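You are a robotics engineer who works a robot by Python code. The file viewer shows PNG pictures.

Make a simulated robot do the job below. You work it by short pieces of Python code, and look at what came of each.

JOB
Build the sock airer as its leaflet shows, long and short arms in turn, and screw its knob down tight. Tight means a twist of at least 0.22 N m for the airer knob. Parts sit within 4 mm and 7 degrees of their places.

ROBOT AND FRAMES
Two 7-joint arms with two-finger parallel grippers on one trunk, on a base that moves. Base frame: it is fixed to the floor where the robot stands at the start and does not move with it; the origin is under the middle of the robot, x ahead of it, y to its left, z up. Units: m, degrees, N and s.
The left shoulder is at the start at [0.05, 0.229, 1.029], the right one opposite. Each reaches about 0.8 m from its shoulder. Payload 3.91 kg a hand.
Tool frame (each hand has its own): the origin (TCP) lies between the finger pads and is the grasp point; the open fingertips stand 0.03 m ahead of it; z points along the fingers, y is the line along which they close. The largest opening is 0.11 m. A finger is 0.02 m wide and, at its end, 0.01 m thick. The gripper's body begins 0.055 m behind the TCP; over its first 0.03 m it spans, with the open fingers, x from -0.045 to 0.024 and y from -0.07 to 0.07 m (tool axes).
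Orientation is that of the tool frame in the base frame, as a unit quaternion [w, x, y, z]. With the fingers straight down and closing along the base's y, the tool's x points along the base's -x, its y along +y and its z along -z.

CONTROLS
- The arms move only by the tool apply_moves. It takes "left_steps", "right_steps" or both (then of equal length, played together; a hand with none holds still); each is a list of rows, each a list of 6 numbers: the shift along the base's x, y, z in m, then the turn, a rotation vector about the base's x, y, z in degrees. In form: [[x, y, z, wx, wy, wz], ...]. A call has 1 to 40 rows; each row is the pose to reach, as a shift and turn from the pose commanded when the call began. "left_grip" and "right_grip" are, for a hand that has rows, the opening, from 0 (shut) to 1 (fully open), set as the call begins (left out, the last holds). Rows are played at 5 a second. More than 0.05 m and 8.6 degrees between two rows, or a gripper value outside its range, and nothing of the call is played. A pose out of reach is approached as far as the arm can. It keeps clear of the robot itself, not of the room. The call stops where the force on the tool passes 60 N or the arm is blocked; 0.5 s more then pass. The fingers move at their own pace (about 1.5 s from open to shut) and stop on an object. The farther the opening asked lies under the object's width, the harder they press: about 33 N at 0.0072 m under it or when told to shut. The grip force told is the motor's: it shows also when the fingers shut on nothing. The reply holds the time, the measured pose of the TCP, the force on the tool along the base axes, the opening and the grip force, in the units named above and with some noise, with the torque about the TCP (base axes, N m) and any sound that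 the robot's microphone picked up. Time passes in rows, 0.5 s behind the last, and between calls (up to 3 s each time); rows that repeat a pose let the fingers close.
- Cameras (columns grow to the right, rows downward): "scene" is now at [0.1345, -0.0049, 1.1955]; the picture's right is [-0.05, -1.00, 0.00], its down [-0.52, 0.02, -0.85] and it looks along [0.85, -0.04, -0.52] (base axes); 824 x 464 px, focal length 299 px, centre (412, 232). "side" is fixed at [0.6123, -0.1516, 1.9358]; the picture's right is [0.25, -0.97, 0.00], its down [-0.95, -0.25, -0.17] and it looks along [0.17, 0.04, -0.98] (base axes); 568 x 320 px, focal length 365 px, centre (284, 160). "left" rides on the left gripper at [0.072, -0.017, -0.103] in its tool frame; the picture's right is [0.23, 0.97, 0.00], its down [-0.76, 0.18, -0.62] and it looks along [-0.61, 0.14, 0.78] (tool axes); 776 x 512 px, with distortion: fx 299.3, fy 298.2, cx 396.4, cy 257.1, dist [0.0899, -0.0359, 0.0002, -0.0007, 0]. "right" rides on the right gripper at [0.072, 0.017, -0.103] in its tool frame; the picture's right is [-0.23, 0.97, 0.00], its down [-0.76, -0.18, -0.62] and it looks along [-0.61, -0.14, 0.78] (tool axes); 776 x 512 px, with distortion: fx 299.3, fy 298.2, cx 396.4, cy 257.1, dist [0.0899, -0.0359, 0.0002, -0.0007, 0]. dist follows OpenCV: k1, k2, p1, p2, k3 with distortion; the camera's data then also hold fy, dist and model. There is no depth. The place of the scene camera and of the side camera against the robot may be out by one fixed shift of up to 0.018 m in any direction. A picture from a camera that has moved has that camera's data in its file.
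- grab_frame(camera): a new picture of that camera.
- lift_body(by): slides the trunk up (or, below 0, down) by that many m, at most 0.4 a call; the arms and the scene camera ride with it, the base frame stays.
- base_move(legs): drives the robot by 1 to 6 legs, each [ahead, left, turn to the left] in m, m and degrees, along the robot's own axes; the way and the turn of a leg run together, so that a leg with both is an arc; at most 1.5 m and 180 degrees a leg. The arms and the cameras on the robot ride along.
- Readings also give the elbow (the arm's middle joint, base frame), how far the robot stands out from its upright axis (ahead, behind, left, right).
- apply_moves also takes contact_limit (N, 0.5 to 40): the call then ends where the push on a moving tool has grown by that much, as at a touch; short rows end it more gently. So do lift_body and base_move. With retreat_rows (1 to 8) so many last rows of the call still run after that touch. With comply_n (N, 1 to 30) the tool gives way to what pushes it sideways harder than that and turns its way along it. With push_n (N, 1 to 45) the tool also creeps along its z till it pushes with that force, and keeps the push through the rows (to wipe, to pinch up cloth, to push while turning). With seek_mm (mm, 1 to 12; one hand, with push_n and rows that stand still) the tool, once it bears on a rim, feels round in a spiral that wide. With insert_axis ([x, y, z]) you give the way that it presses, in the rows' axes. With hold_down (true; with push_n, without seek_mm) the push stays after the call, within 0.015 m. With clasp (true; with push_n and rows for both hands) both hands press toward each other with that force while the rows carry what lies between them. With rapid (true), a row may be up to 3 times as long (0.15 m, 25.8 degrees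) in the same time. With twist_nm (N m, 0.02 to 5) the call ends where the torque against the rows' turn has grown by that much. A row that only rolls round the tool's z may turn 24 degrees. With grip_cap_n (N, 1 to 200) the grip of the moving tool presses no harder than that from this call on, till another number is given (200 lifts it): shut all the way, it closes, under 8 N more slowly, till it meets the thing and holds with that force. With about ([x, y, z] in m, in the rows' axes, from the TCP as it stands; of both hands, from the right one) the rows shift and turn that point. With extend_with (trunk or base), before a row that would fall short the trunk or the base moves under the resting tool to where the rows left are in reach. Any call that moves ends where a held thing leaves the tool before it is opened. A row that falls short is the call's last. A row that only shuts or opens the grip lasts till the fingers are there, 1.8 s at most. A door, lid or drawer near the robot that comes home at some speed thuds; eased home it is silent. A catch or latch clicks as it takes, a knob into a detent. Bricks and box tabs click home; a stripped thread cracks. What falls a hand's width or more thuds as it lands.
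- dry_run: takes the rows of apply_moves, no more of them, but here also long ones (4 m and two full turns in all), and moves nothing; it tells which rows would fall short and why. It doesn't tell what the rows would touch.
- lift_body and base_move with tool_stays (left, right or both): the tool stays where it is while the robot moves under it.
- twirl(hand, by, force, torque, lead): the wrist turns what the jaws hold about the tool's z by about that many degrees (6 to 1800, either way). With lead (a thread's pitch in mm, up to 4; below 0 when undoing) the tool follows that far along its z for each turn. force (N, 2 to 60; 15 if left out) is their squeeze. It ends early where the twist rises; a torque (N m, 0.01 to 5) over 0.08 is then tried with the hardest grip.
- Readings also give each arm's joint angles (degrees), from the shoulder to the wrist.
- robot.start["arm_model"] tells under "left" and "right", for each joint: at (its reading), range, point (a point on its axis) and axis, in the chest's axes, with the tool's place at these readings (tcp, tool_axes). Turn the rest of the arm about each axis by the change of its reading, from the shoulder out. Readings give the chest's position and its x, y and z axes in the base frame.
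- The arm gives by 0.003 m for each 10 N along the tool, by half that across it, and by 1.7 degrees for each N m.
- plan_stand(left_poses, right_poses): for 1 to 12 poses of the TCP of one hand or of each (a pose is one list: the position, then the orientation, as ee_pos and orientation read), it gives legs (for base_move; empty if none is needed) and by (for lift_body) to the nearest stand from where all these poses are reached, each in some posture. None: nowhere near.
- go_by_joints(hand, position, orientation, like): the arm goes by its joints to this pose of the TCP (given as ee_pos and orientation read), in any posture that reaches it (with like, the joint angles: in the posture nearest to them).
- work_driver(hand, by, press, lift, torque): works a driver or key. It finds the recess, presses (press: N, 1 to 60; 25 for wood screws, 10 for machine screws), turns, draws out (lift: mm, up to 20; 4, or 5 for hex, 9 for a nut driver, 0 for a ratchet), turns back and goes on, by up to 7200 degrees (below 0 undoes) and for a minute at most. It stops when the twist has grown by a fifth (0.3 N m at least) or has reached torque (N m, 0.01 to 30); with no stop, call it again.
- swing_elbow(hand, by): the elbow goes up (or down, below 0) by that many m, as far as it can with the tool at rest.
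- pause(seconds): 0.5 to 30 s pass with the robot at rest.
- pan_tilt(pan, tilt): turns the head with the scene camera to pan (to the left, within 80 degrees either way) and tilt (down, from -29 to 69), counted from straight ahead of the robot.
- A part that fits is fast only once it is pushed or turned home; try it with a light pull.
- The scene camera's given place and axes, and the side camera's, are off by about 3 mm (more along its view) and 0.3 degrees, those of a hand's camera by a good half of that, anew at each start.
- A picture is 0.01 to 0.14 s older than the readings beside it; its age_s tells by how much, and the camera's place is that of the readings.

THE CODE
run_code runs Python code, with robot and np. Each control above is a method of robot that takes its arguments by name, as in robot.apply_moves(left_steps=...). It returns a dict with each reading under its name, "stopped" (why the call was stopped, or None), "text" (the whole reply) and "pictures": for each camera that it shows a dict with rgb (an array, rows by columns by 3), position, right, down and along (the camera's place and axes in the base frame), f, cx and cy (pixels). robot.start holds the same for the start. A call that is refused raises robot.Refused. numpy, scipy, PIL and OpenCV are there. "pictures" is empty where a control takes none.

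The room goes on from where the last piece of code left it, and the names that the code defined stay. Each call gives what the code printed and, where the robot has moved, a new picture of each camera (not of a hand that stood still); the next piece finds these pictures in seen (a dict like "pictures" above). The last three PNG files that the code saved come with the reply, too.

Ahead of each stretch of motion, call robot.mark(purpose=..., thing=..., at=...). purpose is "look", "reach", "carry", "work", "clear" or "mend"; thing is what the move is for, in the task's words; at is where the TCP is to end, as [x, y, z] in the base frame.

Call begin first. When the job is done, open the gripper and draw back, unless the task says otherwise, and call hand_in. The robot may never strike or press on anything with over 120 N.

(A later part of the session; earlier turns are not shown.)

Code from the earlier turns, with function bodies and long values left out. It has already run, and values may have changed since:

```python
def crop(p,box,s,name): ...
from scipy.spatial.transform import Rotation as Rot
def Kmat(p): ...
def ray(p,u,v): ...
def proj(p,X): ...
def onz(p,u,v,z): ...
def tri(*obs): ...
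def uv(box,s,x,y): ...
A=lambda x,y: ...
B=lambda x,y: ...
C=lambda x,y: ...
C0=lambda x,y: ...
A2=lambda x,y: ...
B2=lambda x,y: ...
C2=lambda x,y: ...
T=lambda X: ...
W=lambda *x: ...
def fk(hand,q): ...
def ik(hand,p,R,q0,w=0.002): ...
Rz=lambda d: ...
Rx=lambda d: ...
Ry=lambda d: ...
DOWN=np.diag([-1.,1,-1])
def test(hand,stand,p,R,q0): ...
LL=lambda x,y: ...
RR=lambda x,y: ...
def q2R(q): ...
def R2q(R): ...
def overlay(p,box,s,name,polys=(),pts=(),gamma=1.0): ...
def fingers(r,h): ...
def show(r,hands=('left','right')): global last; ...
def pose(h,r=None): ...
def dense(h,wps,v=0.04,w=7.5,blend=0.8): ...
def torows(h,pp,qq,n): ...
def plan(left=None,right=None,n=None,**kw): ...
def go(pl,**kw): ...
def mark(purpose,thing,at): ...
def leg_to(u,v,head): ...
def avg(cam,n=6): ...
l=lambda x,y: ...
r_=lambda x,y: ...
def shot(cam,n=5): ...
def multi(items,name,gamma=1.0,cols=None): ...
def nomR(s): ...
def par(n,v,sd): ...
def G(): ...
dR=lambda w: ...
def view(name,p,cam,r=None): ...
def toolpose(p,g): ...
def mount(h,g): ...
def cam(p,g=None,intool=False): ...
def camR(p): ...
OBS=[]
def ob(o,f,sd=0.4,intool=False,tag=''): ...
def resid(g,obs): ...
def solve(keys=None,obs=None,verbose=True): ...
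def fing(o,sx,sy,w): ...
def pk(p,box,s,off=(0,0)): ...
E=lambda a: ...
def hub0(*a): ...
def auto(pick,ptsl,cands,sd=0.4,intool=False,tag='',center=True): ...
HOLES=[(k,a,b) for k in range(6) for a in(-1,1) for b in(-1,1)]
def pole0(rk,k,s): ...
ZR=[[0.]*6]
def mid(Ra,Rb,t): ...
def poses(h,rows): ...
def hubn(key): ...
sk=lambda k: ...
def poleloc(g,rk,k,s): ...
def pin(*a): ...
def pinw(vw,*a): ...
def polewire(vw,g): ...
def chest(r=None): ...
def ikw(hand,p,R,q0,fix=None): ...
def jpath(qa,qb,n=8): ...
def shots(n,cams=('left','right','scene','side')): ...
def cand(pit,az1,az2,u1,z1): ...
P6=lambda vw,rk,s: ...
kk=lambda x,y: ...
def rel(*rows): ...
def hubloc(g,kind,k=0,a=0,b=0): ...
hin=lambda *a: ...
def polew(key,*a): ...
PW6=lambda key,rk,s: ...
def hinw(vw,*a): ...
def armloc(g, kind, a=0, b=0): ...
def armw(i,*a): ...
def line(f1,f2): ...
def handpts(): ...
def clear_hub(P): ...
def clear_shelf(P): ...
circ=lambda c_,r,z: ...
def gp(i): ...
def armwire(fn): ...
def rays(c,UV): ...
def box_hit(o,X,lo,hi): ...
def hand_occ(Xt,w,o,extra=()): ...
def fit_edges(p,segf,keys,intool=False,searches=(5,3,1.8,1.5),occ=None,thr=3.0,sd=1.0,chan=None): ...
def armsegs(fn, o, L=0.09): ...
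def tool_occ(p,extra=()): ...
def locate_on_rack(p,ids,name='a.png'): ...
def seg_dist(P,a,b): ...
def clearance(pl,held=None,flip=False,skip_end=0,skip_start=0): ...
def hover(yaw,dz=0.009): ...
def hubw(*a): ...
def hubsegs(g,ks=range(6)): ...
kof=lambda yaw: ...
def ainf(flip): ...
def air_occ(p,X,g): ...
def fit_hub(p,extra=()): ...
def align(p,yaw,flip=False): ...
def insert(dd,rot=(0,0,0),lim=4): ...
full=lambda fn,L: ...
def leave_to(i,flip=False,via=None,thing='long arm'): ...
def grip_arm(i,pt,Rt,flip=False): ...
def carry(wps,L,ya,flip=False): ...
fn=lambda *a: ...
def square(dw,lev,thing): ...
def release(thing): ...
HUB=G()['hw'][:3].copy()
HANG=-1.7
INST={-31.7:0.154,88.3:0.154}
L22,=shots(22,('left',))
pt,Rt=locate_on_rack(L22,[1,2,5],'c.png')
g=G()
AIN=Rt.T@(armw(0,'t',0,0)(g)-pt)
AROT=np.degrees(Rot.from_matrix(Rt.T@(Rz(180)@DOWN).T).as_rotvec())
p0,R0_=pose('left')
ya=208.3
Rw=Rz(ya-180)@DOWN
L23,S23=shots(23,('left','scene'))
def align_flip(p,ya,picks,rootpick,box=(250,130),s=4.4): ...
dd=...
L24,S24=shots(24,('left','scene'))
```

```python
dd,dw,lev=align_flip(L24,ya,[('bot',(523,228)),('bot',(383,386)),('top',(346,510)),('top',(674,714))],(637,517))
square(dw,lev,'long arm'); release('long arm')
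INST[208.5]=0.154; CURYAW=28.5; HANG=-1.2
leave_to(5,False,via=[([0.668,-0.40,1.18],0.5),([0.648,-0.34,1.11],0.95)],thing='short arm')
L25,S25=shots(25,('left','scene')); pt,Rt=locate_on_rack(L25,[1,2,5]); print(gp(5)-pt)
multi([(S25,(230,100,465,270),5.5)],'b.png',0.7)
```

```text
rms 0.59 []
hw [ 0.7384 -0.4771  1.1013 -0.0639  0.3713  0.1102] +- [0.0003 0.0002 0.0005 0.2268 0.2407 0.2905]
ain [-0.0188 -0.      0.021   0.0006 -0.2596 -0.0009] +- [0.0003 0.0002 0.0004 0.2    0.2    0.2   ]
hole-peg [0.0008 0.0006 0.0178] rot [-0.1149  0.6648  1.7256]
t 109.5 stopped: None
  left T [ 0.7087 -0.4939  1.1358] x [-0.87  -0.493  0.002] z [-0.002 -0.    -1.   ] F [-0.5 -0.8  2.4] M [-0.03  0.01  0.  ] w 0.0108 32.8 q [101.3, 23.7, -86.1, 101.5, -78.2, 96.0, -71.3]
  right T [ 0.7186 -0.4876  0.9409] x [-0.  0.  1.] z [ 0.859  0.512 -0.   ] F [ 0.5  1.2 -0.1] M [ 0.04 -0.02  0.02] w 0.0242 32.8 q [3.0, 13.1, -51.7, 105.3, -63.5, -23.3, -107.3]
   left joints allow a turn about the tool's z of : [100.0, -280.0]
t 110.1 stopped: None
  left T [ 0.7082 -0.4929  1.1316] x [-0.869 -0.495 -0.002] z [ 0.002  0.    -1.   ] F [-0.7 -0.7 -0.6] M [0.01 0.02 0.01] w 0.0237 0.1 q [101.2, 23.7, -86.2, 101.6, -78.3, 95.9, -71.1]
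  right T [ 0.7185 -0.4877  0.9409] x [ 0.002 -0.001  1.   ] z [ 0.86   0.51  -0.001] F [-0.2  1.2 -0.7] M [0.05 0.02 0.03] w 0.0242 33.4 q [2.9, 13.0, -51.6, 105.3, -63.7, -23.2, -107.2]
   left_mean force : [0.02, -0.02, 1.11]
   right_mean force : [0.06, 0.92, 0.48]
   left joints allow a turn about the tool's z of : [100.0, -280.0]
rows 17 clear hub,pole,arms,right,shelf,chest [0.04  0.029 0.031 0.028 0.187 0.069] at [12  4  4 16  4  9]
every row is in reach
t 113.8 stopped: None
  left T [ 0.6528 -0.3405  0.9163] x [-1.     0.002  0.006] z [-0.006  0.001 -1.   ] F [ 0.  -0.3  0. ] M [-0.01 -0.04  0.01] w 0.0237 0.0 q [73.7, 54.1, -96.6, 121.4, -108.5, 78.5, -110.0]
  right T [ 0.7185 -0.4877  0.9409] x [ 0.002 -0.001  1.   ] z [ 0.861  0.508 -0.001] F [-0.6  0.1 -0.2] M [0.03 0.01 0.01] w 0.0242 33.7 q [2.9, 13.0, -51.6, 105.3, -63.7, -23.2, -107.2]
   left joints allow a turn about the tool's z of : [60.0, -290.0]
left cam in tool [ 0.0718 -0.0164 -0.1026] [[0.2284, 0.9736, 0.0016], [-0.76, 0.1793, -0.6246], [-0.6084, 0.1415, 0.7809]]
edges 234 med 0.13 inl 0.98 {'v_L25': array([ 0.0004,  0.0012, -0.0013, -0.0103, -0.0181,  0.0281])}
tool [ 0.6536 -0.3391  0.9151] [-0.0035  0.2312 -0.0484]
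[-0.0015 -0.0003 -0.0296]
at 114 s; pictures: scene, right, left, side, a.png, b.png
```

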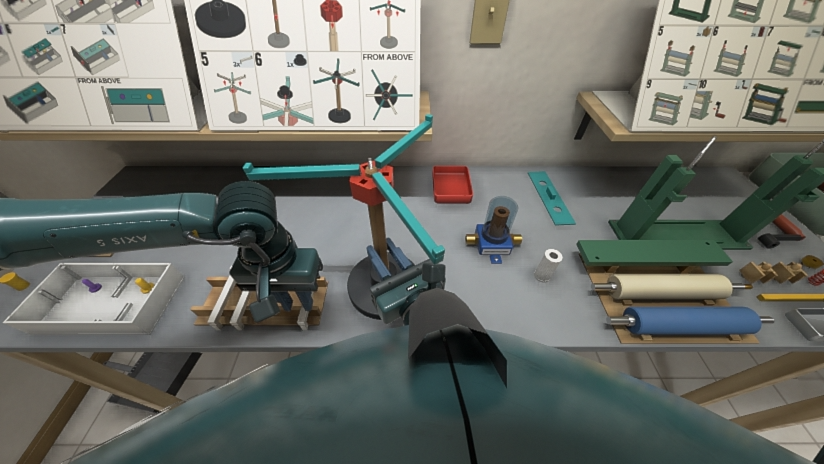

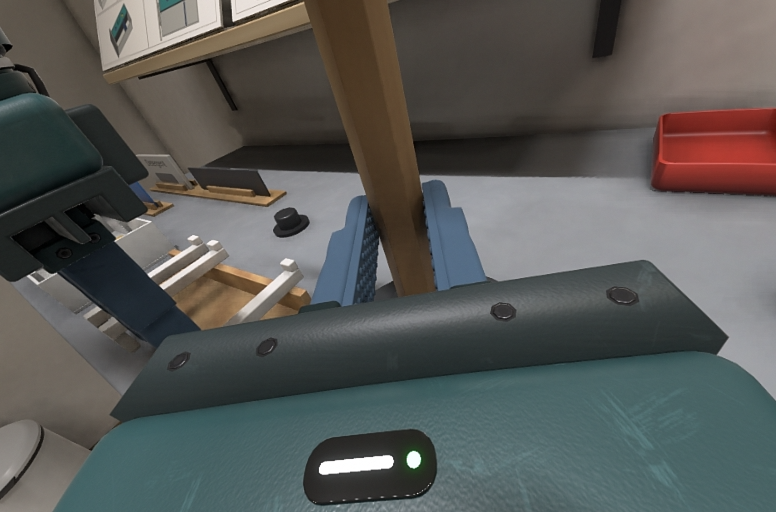

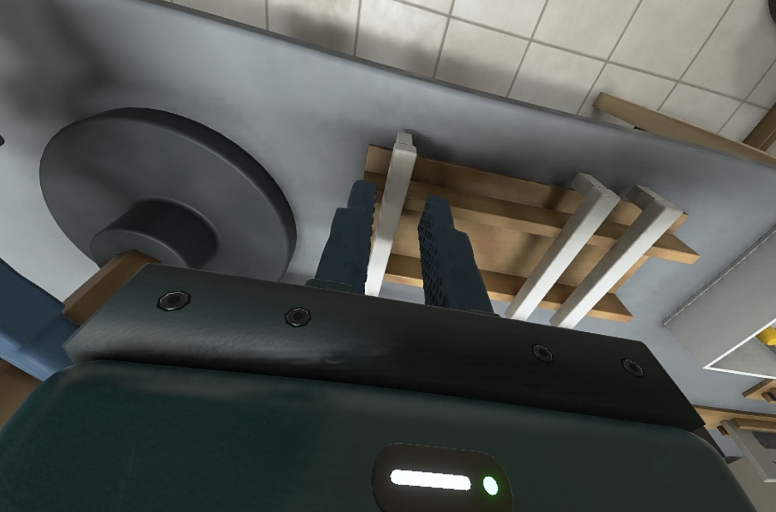

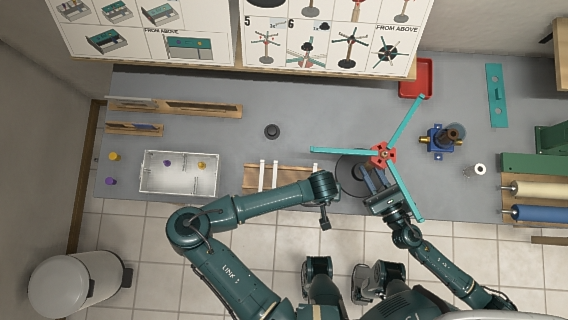

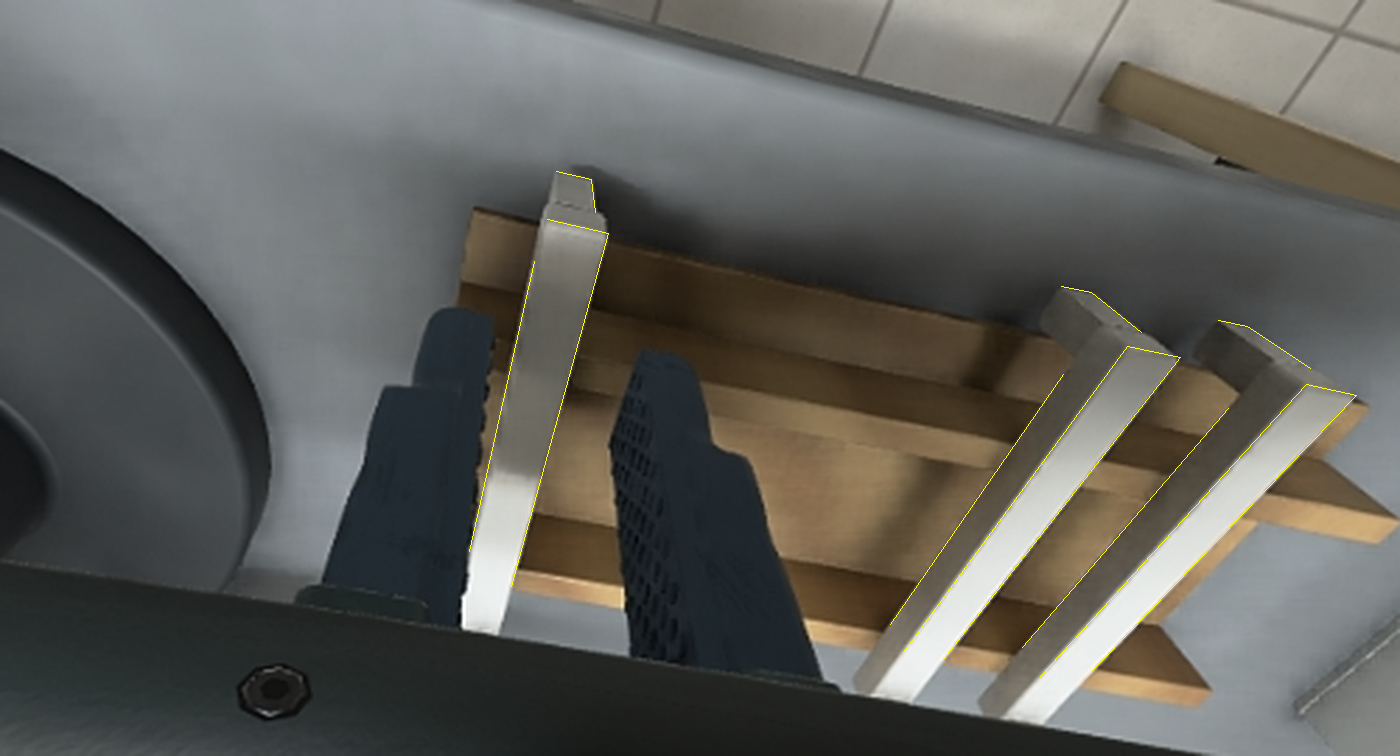

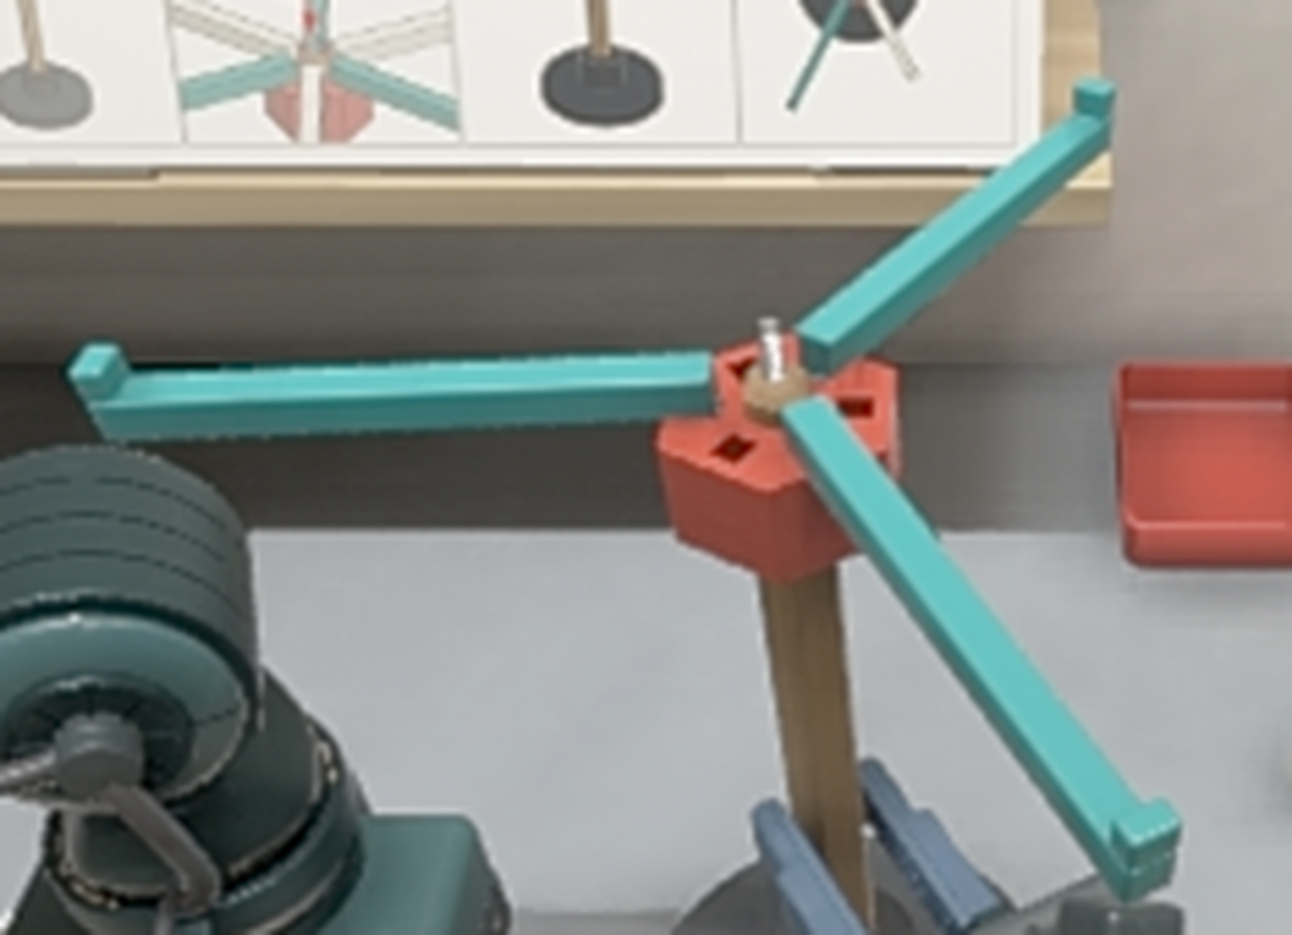

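```python
INST={-30:0.154,90:0.154,210:0.154}; HANG=0.0; HUB=np.array([0.7378,-0.4776,1.1015])
grip_arm(5,pt,Rt)
p0,R0_=pose('left'); ya=30; Rw=Rz(ya)@DOWN
carry([(p0+[0,0,0.03],R0_,0.012),(p0+[-0.004,0.015,0.075],Rz(2)@DOWN,0.03),([0.640,-0.29,1.10],Rz(20)@DOWN),([0.655,-0.315,1.195],Rw),(hover(ya,0.04)+[-0.008,0.012,0],Rw,0.035),(hover(ya),Rw,0.014)],0.114,ya)
L26,=shots(26,('left',)); dd,dw,lev=align(L26,ya)
```

```text
t 115.3 stopped: None
  left T [ 0.6498 -0.3394  0.8848] x [-1.     0.002 -0.004] z [ 0.004 -0.    -1.   ] F [-0.4 -0.4  0.1] M [0.02 0.03 0.  ] w 0.0237 0.0 q [70.2, 53.1, -98.4, 119.4, -113.1, 75.1, -109.6]
  right T [ 0.7185 -0.4877  0.9409] x [0.001 0.    1.   ] z [ 0.861  0.509 -0.001] F [-0.5  0.6  0.4] M [0.04 0.02 0.02] w 0.0242 33.8 q [2.9, 13.0, -51.6, 105.3, -63.7, -23.2, -107.2]
   left joints allow a turn about the tool's z of : [60.0, -290.0]
t 115.9 stopped: None
  left T [ 0.6498 -0.3393  0.8847] x [-1.     0.002 -0.004] z [ 0.004 -0.    -1.   ] F [ 0.3  0.1 -0.3] M [ 0.01 -0.02  0.  ] w 0.0107 33.2 q [70.1, 53.2, -98.4, 119.4, -113.1, 75.1, -109.6]
  right T [ 0.7185 -0.4877  0.9409] x [ 0.002 -0.001  1.   ] z [ 0.861  0.508 -0.001] F [-0.5  0.6 -0.3] M [0.06 0.03 0.01] w 0.0242 32.6 q [2.9, 13.0, -51.6, 105.3, -63.7, -23.2, -107.2]
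   left_mean force : [-0.27, 0.05, -0.2]
   right_mean force : [-0.26, 0.36, -0.31]
   left joints allow a turn about the tool's z of : [60.0, -290.0]
rows 21 clear hub,pole,arms,right,shelf,chest [0.009 0.009 0.007 0.029 0.1   0.064] at [20 19 18  0 20  7]
every row is in reach
t 120.4 stopped: None
  left T [ 0.7678 -0.4618  1.1675] x [-0.865 -0.502  0.003] z [-0.004  0.001 -1.   ] F [0.3 0.5 0.2] M [ 0.01 -0.01  0.  ] w 0.0107 33.3 q [103.6, 24.4, -85.9, 88.1, -77.6, 100.1, -84.2]
  right T [ 0.7185 -0.4877  0.9409] x [0.001 0.    1.   ] z [ 0.861  0.509 -0.001] F [ 0.4  1.1 -0.2] M [0.06 0.05 0.  ] w 0.0242 33.3 q [2.8, 13.0, -51.5, 105.2, -63.9, -23.1, -107.0]
   left joints allow a turn about the tool's z of : [90.0, -280.0]
left cam in tool [ 0.0736 -0.0173 -0.1031] [[0.2274, 0.9738, 0.0001], [-0.7617, 0.178, -0.623], [-0.6067, 0.1416, 0.7822]]
edges 180 med 0.08 inl 1.0 {'hw': array([ 0.7371, -0.4782,  1.102 , -0.0099,  0.4738, -0.2911])}
edges 59 med 0.17 inl 0.95 {'ain': array([ 0.0174,  0.    ,  0.0225, -0.2637, -0.102 , -0.0143])}
hole-peg [-0.0023 -0.0002 -0.0125] rot [-0.3797  0.2053 -0.4938]
at 120 s; pictures: scene, left, side, a.png
```

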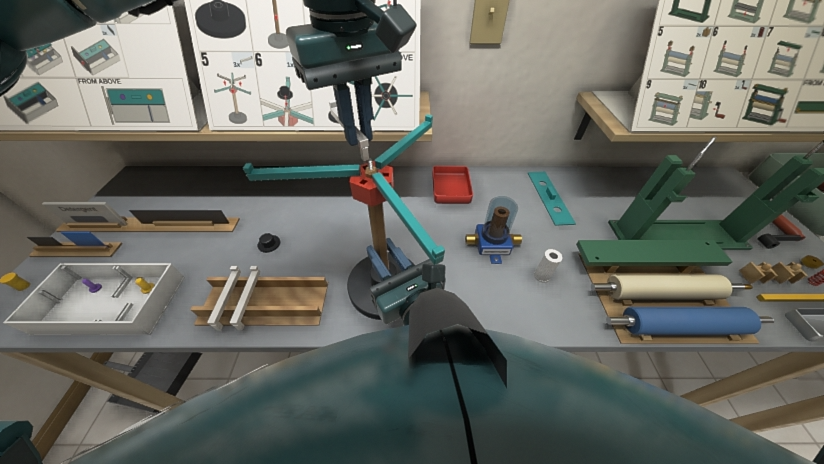

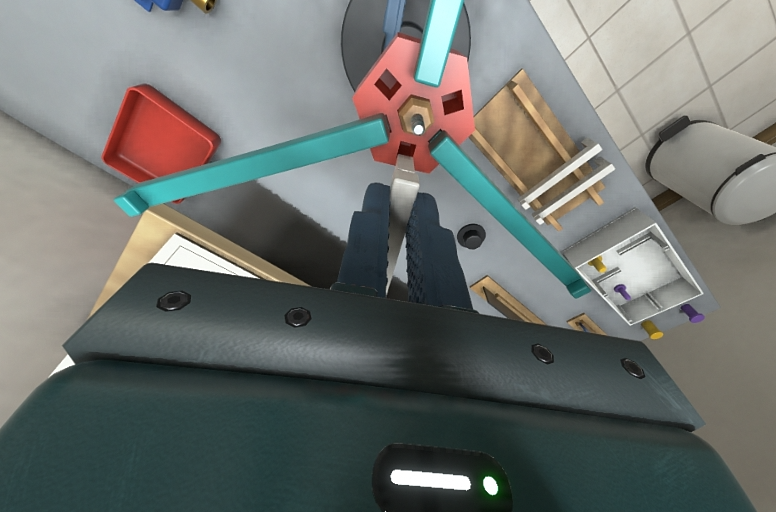

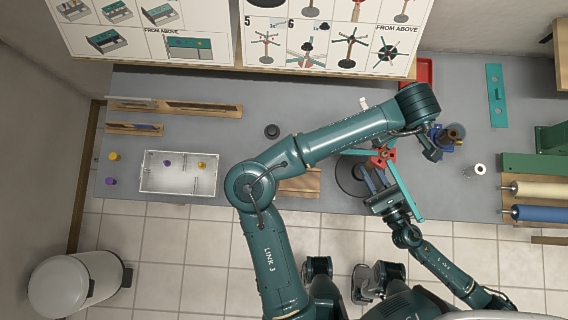

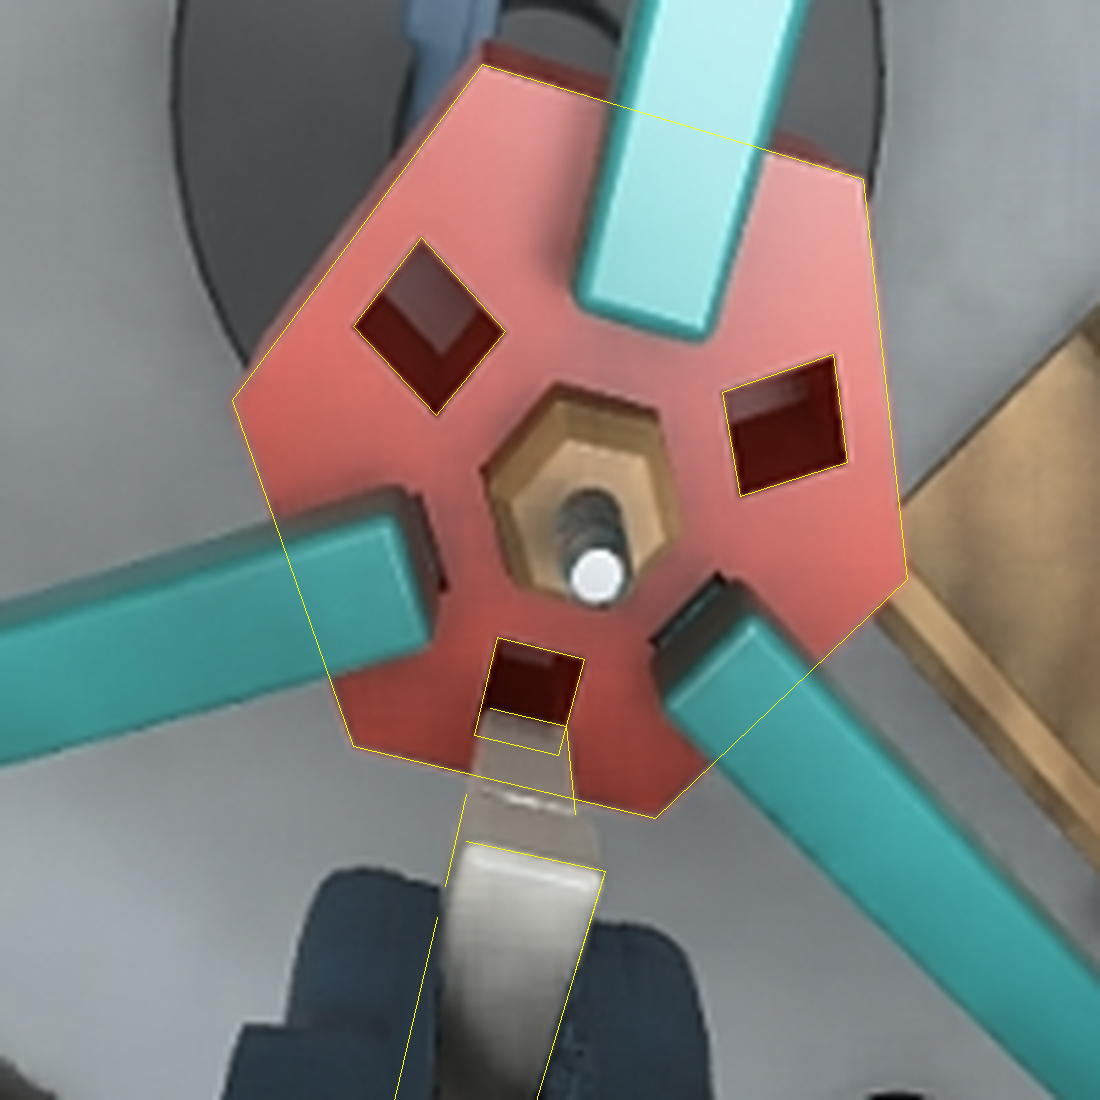

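```python
insert(dd,rot=(0,0,-0.3),lim=6)
L27,=shots(27,('left',)); dd,dw,lev=align(L27,ya)
```

```text
t 123.7 stopped: stopped in row 13 (left hand): the force on the tool changed by as much as was asked; the commanded pose now lies on the row's line, as far along as the tool got
  left T [ 0.766  -0.4613  1.1345] x [-0.865 -0.502  0.004] z [-0.004 -0.001 -1.   ] F [-0.6  0.1  0. ] M [ 0.02  0.04 -0.01] w 0.0107 33.0 q [101.5, 25.4, -88.4, 90.9, -79.3, 96.4, -83.3]
  right T [ 0.7185 -0.4877  0.9409] x [0.001 0.    1.   ] z [ 0.859  0.511 -0.001] F [-0.4  0.9 -0.4] M [ 0.05  0.02 -0.02] w 0.0242 33.0 q [2.9, 13.1, -51.6, 105.3, -63.6, -23.2, -107.3]
   left joints allow a turn about the tool's z of : [90.0, -260.0]
   stopped in row 13 (left hand) : the force on the tool changed by as much as was asked; the commanded pose now lies on the row's line, as far along as the tool got
went 0.03299999999999992 of 0.0328532366864909
left cam in tool [ 0.0747 -0.0176 -0.102 ] [[0.2265, 0.974, -0.0024], [-0.7608, 0.1754, -0.6248], [-0.6081, 0.1434, 0.7808]]
edges 164 med 0.08 inl 1.0 {'hw': array([ 0.7373, -0.478 ,  1.1009, -0.0078,  0.4137, -0.2458])}
edges 51 med 0.14 inl 0.88 {'ain': array([ 0.0174,  0.    ,  0.0223, -0.2141,  0.3735,  0.0354])}
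hole-peg [ 0.0003 -0.0001  0.0198] rot [-0.0816 -0.2245 -0.374 ]
at 124 s; pictures: scene, right, left, side, a.png
```

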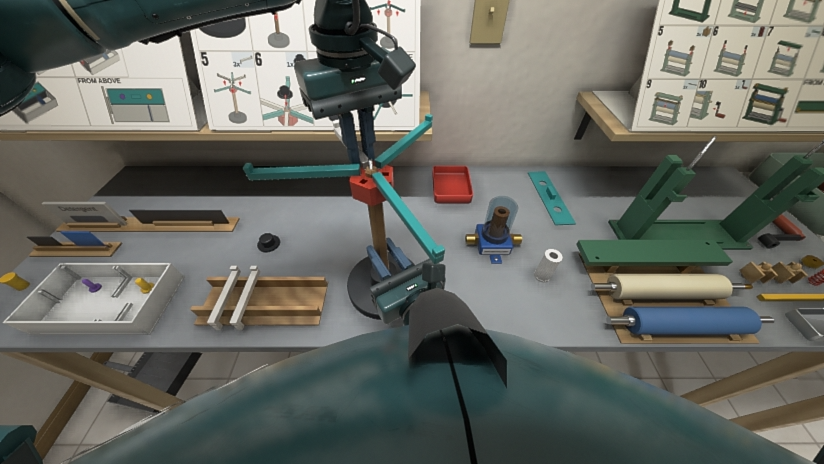

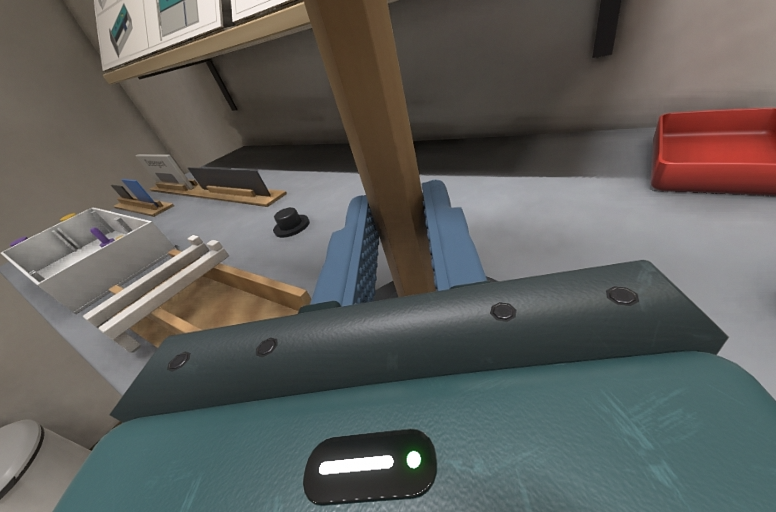

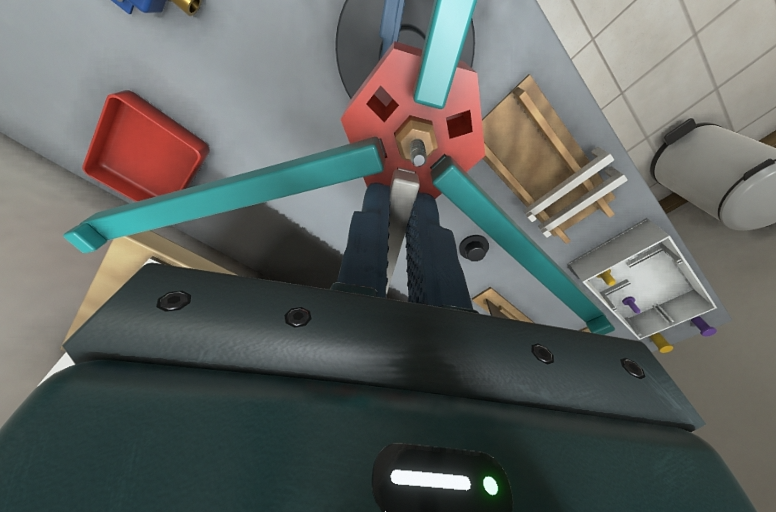

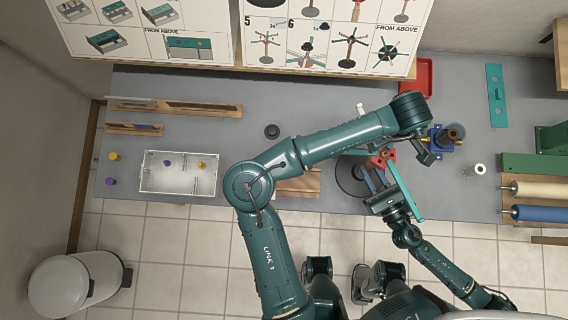

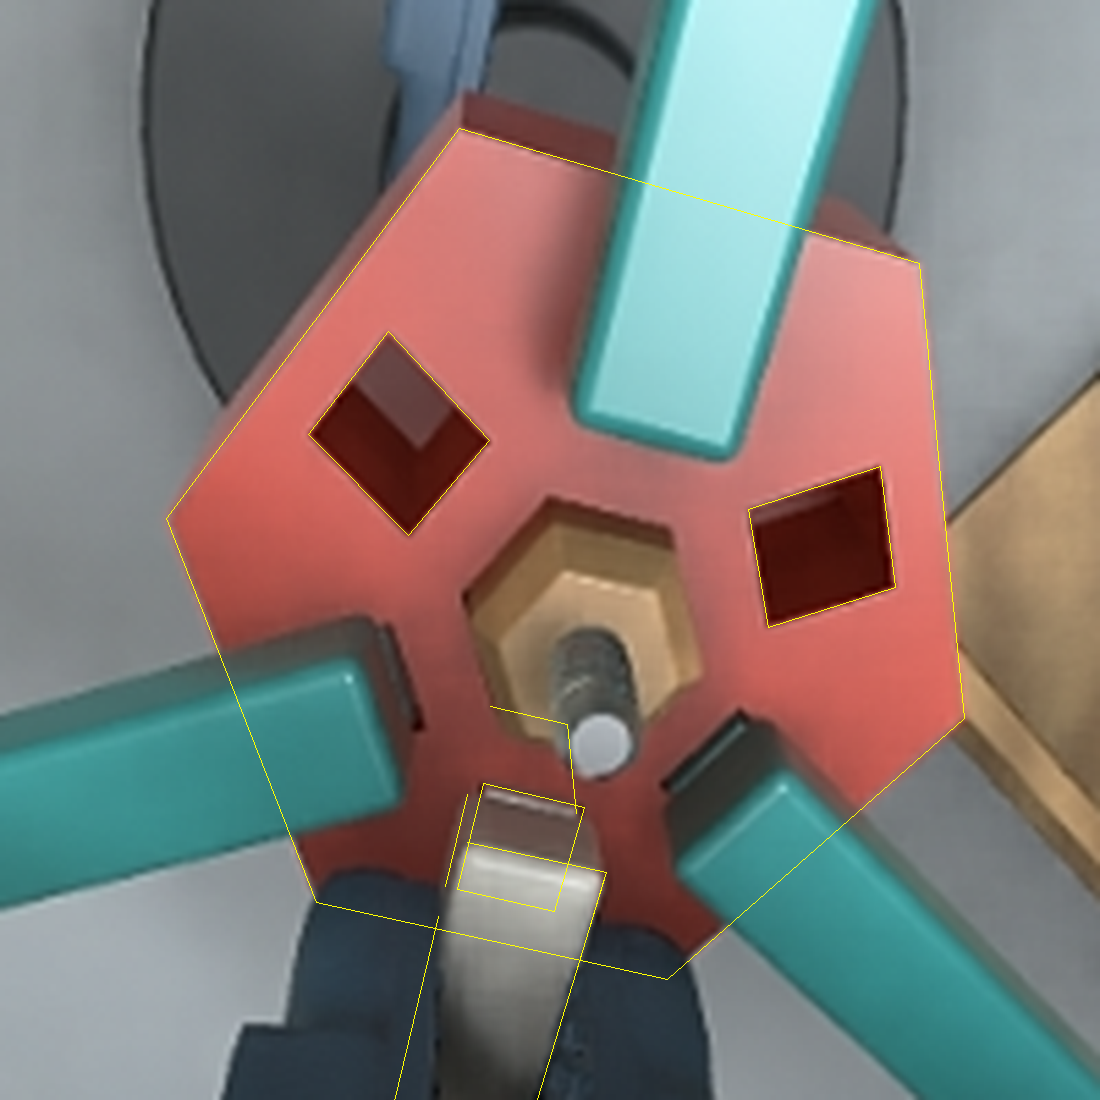

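```python
def release(thing):
    mark('clear',thing,pose('left')[0]+[0,0,0.04]); go(dict(left_steps=ZR),left_grip=0.17)
release('short arm'); INST[30]=0.114; CURYAW=30; HUB=np.array([0.7373,-0.478,1.1015])
leave_to(2,False,via=[([0.70,-0.35,1.185],0.5),([0.655,-0.245,1.12],0.9)],thing='short arm')
L28,=shots(28,('left',)); pt,Rt=locate_on_rack(L28,[1,2]); print(gp(2)-pt)
```

```text
t 124.2 stopped: None
  left T [ 0.766  -0.4613  1.1345] x [-0.868 -0.497  0.004] z [-0.004 -0.001 -1.   ] F [ 0.1 -0.6 -0.4] M [-0.01 -0.01  0.  ] w 0.0188 0.0 q [101.5, 25.4, -88.4, 90.9, -79.3, 96.5, -83.8]
  right T [ 0.7185 -0.4877  0.9409] x [ 0.002 -0.001  1.   ] z [ 0.861  0.508 -0.001] F [0.3 0.5 0. ] M [0.03 0.05 0.  ] w 0.0242 32.4 q [2.9, 13.0, -51.6, 105.3, -63.6, -23.2, -107.3]
   left_mean force : [-0.15, 0.01, 0.11]
   right_mean force : [-0.71, -0.03, -0.51]
   left joints allow a turn about the tool's z of : [90.0, -260.0]
rows 19 clear hub,pole,arms,right,shelf,chest [0.046 0.032 0.028 0.144 0.132 0.072] at [ 4  4 12 18  4 16]
every row is in reach
t 128.3 stopped: None
  left T [ 0.6513 -0.225   0.9117] x [-1.     0.    -0.004] z [ 0.004 -0.002 -1.   ] F [0.2 0.8 0.3] M [ 0.01 -0.    0.02] w 0.0188 0.0 q [76.1, 73.2, -99.9, 119.8, -105.7, 71.9, -130.2]
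  right T [ 0.7185 -0.4877  0.9409] x [-0.  0.  1.] z [ 0.859  0.512 -0.   ] F [-0.6  0.1  0.3] M [ 0.02 -0.01  0.02] w 0.0242 32.9 q [2.9, 13.1, -51.6, 105.4, -63.4, -23.3, -107.4]
   left joints allow a turn about the tool's z of : [40.0, -300.0]
left cam in tool [ 0.0727 -0.0162 -0.104 ] [[0.2279, 0.9737, -0.0007], [-0.762, 0.178, -0.6226], [-0.6061, 0.1424, 0.7825]]
edges 87 med 0.18 inl 0.95 {'v_L28': array([ 0.0002,  0.0012, -0.    , -0.0037,  0.0324,  0.0405])}
tool [ 0.6513 -0.2234  0.9124] [-0.1187 -0.1905  0.0639]
[ 0.0007  0.0005 -0.0269]
at 128 s; pictures: scene, left, side, a.png
```

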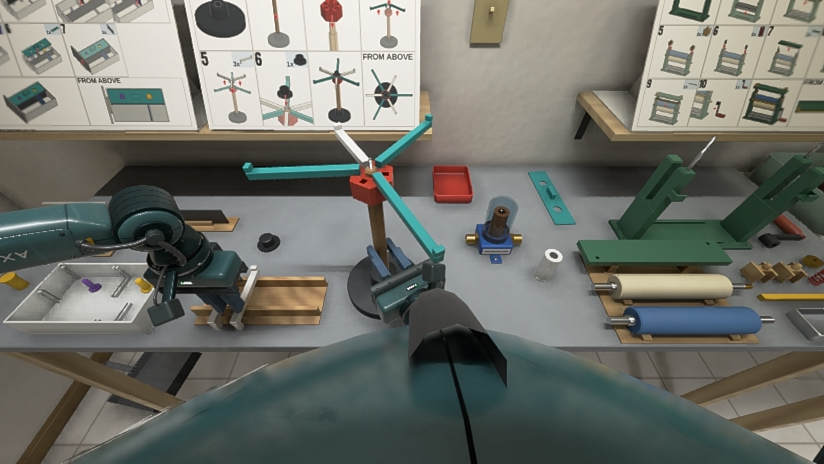

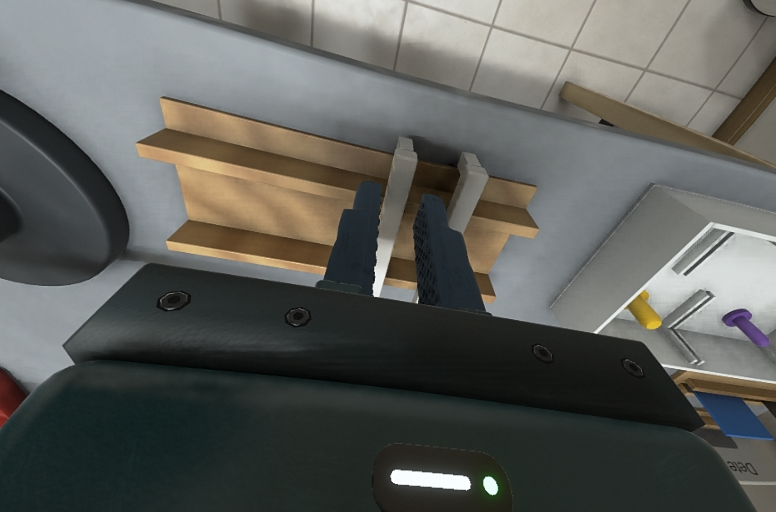

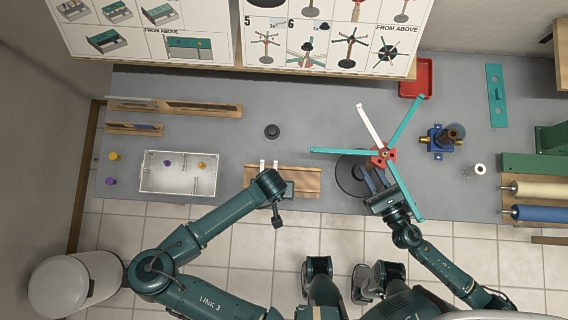

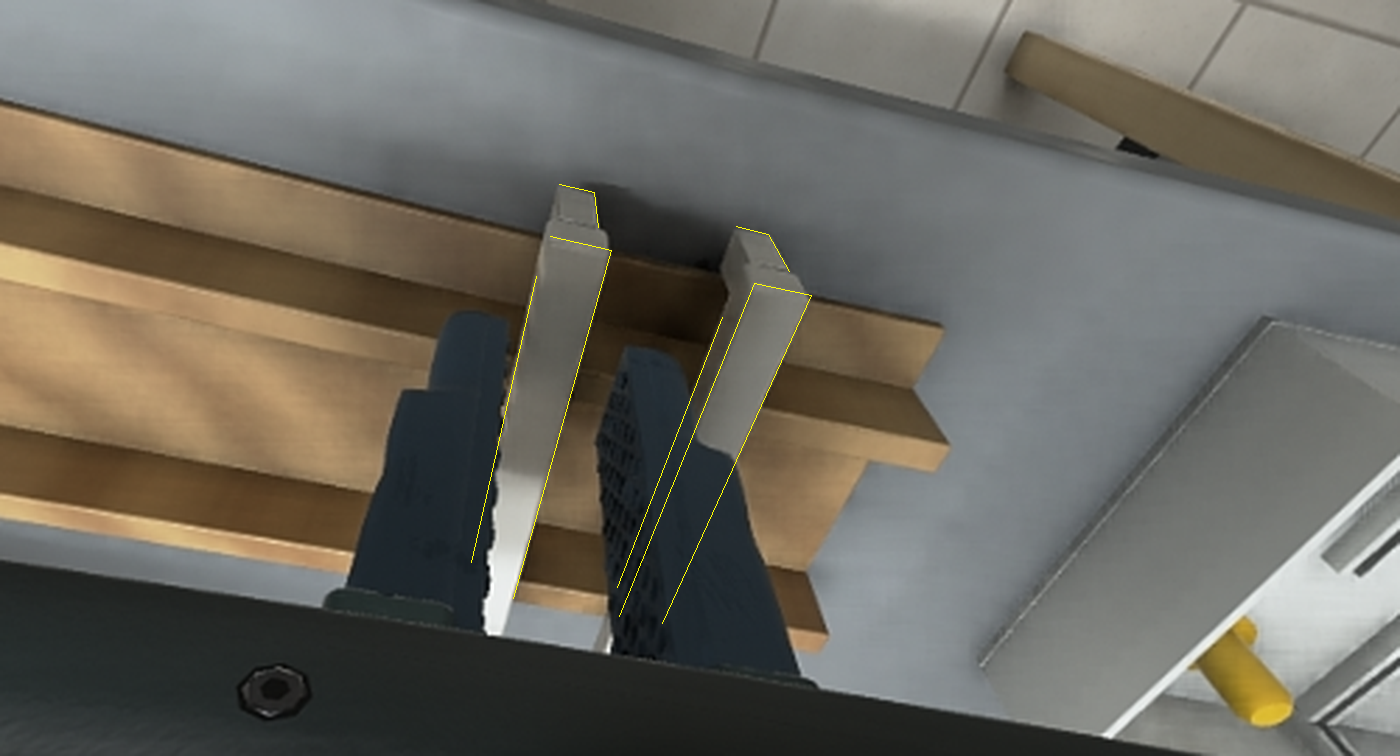

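```python
grip_arm(2,pt,Rt)
p0,R0_=pose('left'); ya=149.8; Rw=Rz(ya)@DOWN
carry([(p0+[0,0,0.03],R0_,0.012),(p0+[0,0,0.075],Rz(4)@DOWN,0.03),([0.665,-0.28,1.185],Rz(85)@DOWN),(hover(ya,0.035)+[-0.005,0.01,0],Rw,0.035),(hover(ya),Rw,0.014)],0.114,ya)
L29,=shots(29,('left',)); dd,dw,lev=align(L29,ya)
```

```text
t 129.7 stopped: None
  left T [ 0.6524 -0.2233  0.8871] x [-1.     0.    -0.004] z [ 0.004 -0.002 -1.   ] F [-0.6  0.4 -0.8] M [ 0.04  0.   -0.03] w 0.0188 0.1 q [73.0, 71.4, -101.1, 117.2, -108.2, 68.5, -129.9]
  right T [ 0.7185 -0.4877  0.9409] x [-0.  0.  1.] z [ 0.859  0.512 -0.   ] F [-0.1  0.4  0.1] M [ 0.04 -0.02  0.05] w 0.0242 33.0 q [2.9, 13.1, -51.7, 105.4, -63.4, -23.3, -107.4]
   left joints allow a turn about the tool's z of : [40.0, -300.0]
t 130.5 stopped: None
  left T [ 0.6516 -0.2235  0.8875] x [-1.     0.    -0.004] z [ 0.004 -0.002 -1.   ] F [ 0.6  0.5 -0.1] M [-0.01 -0.01  0.  ] w 0.0106 33.1 q [73.0, 71.6, -101.1, 117.4, -108.3, 68.5, -129.8]
  right T [ 0.7185 -0.4877  0.9409] x [ 0.002 -0.001  1.   ] z [ 0.861  0.508 -0.001] F [-0.6  1.   0.2] M [ 0.05  0.03 -0.01] w 0.0242 33.1 q [2.9, 13.1, -51.6, 105.4, -63.4, -23.3, -107.4]
   left_mean force : [0.22, -0.4, 0.15]
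   right_mean force : [-0.29, 0.51, -0.22]
   left joints allow a turn about the tool's z of : [40.0, -300.0]
rows 28 clear hub,pole,arms,right,shelf,chest [0.009 0.009 0.007 0.104 0.126 0.071] at [27 27 27 27 27  0]
every row is in reach
t 136.5 stopped: None
  left T [ 0.7113 -0.4614  1.1628] x [ 0.863 -0.506  0.005] z [ 0.002 -0.007 -1.   ] F [ 0.8  0.4 -0.9] M [ 0.03  0.   -0.02] w 0.0106 32.3 q [108.4, 29.2, -89.8, 102.7, -72.3, 95.0, 44.4]
  right T [ 0.7185 -0.4877  0.9409] x [0.001 0.    1.   ] z [ 0.861  0.509 -0.001] F [-0.4  0.6 -0.5] M [0.05 0.03 0.01] w 0.0242 33.2 q [2.8, 13.0, -51.6, 105.3, -63.7, -23.2, -107.2]
   left joints allow a turn about the tool's z of : [220.0, -160.0]
left cam in tool [ 0.071  -0.0159 -0.103 ] [[0.2278, 0.9737, 0.0017], [-0.7622, 0.1794, -0.622], [-0.606, 0.1404, 0.783]]
edges 102 med 0.11 inl 1.0 {'hw': array([ 0.7373, -0.4776,  1.1008, -0.0301,  0.3928, -0.305 ])}
edges 61 med 0.23 inl 0.97 {'ain': array([ 0.0188, -0.0003,  0.0226, -0.1804, -0.3327,  0.1066])}
hole-peg [-0.0021  0.0008 -0.0086] rot [0.3172 0.1343 0.149 ]
at 137 s; pictures: scene, left, side, a.png
```

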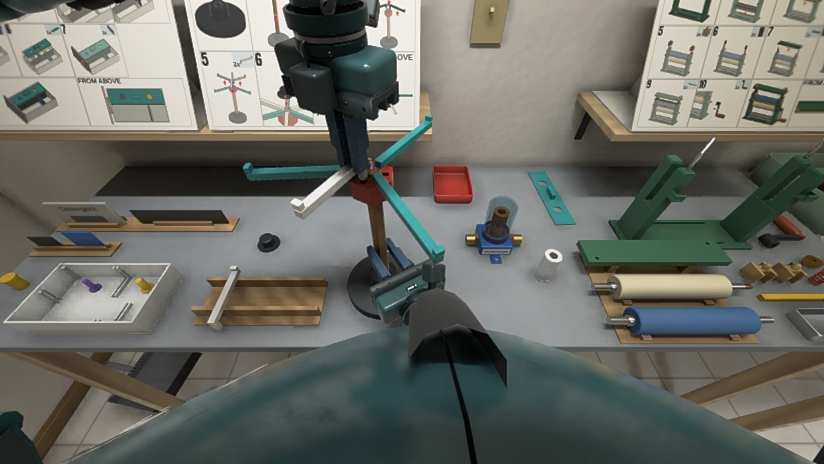

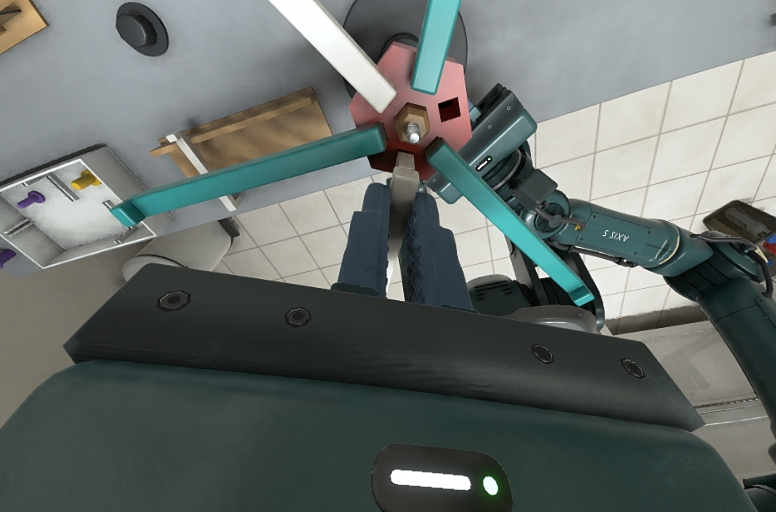

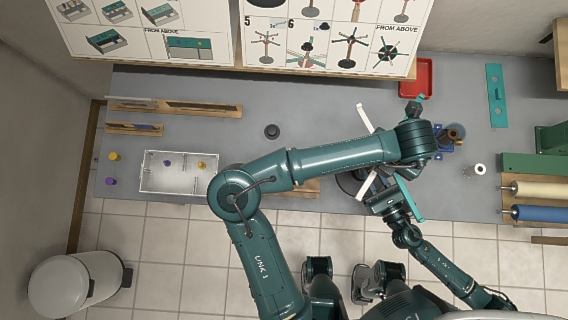

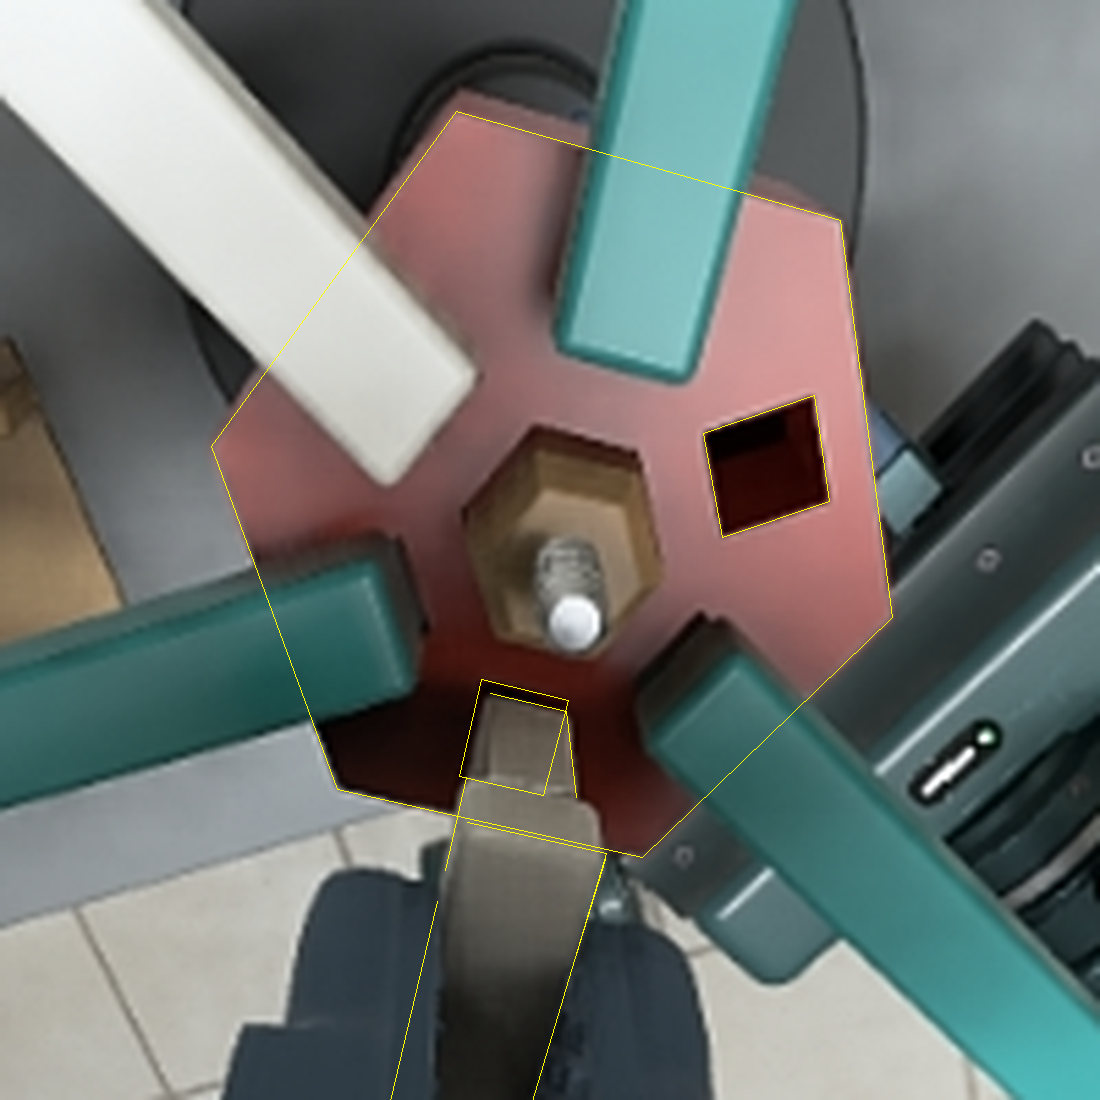

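```python
insert(dd*[0.82,0.82,1],lim=6)
L30,=shots(30,('left',)); dd,dw,lev=align(L30,ya)
```

```text
t 139.5 stopped: stopped in row 12 (left hand): the force on the tool changed by as much as was asked; the commanded pose now lies on the row's line, as far along as the tool got
  left T [ 0.7057 -0.4604  1.1357] x [ 0.863 -0.506  0.005] z [ 0.002 -0.007 -1.   ] F [ 0.5 -0.5  0.6] M [ 0.01 -0.02 -0.01] w 0.0106 32.5 q [106.0, 29.9, -91.1, 105.3, -74.9, 92.5, 45.7]
  right T [ 0.7181 -0.4876  0.9408] x [-0.004  0.001  1.   ] z [0.858 0.513 0.003] F [-0.8  0.2 -0.9] M [ 0.05  0.01 -0.01] w 0.0242 33.3 q [2.6, 12.9, -51.4, 105.2, -64.6, -22.8, -106.7]
   left joints allow a turn about the tool's z of : [220.0, -130.0]
   stopped in row 12 (left hand) : the force on the tool changed by as much as was asked; the commanded pose now lies on the row's line, as far along as the tool got
went 0.027100000000000124 of 0.028967243867297016
left cam in tool [ 0.0728 -0.0172 -0.1044] [[0.2279, 0.9737, 0.0014], [-0.7614, 0.1791, -0.6231], [-0.6069, 0.141, 0.7822]]
edges 95 med 0.11 inl 0.99 {'hw': array([ 0.7345, -0.4766,  1.1009, -0.0274,  0.4074, -0.1059])}
edges 51 med 0.27 inl 0.9 {'ain': array([ 0.0187, -0.0003,  0.0225,  0.287 , -0.0733,  0.0635])}
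hole-peg [-0.0006  0.0004  0.0177] rot [0.0463 0.57   0.2999]
at 140 s; pictures: scene, right, left, side, a.png
```

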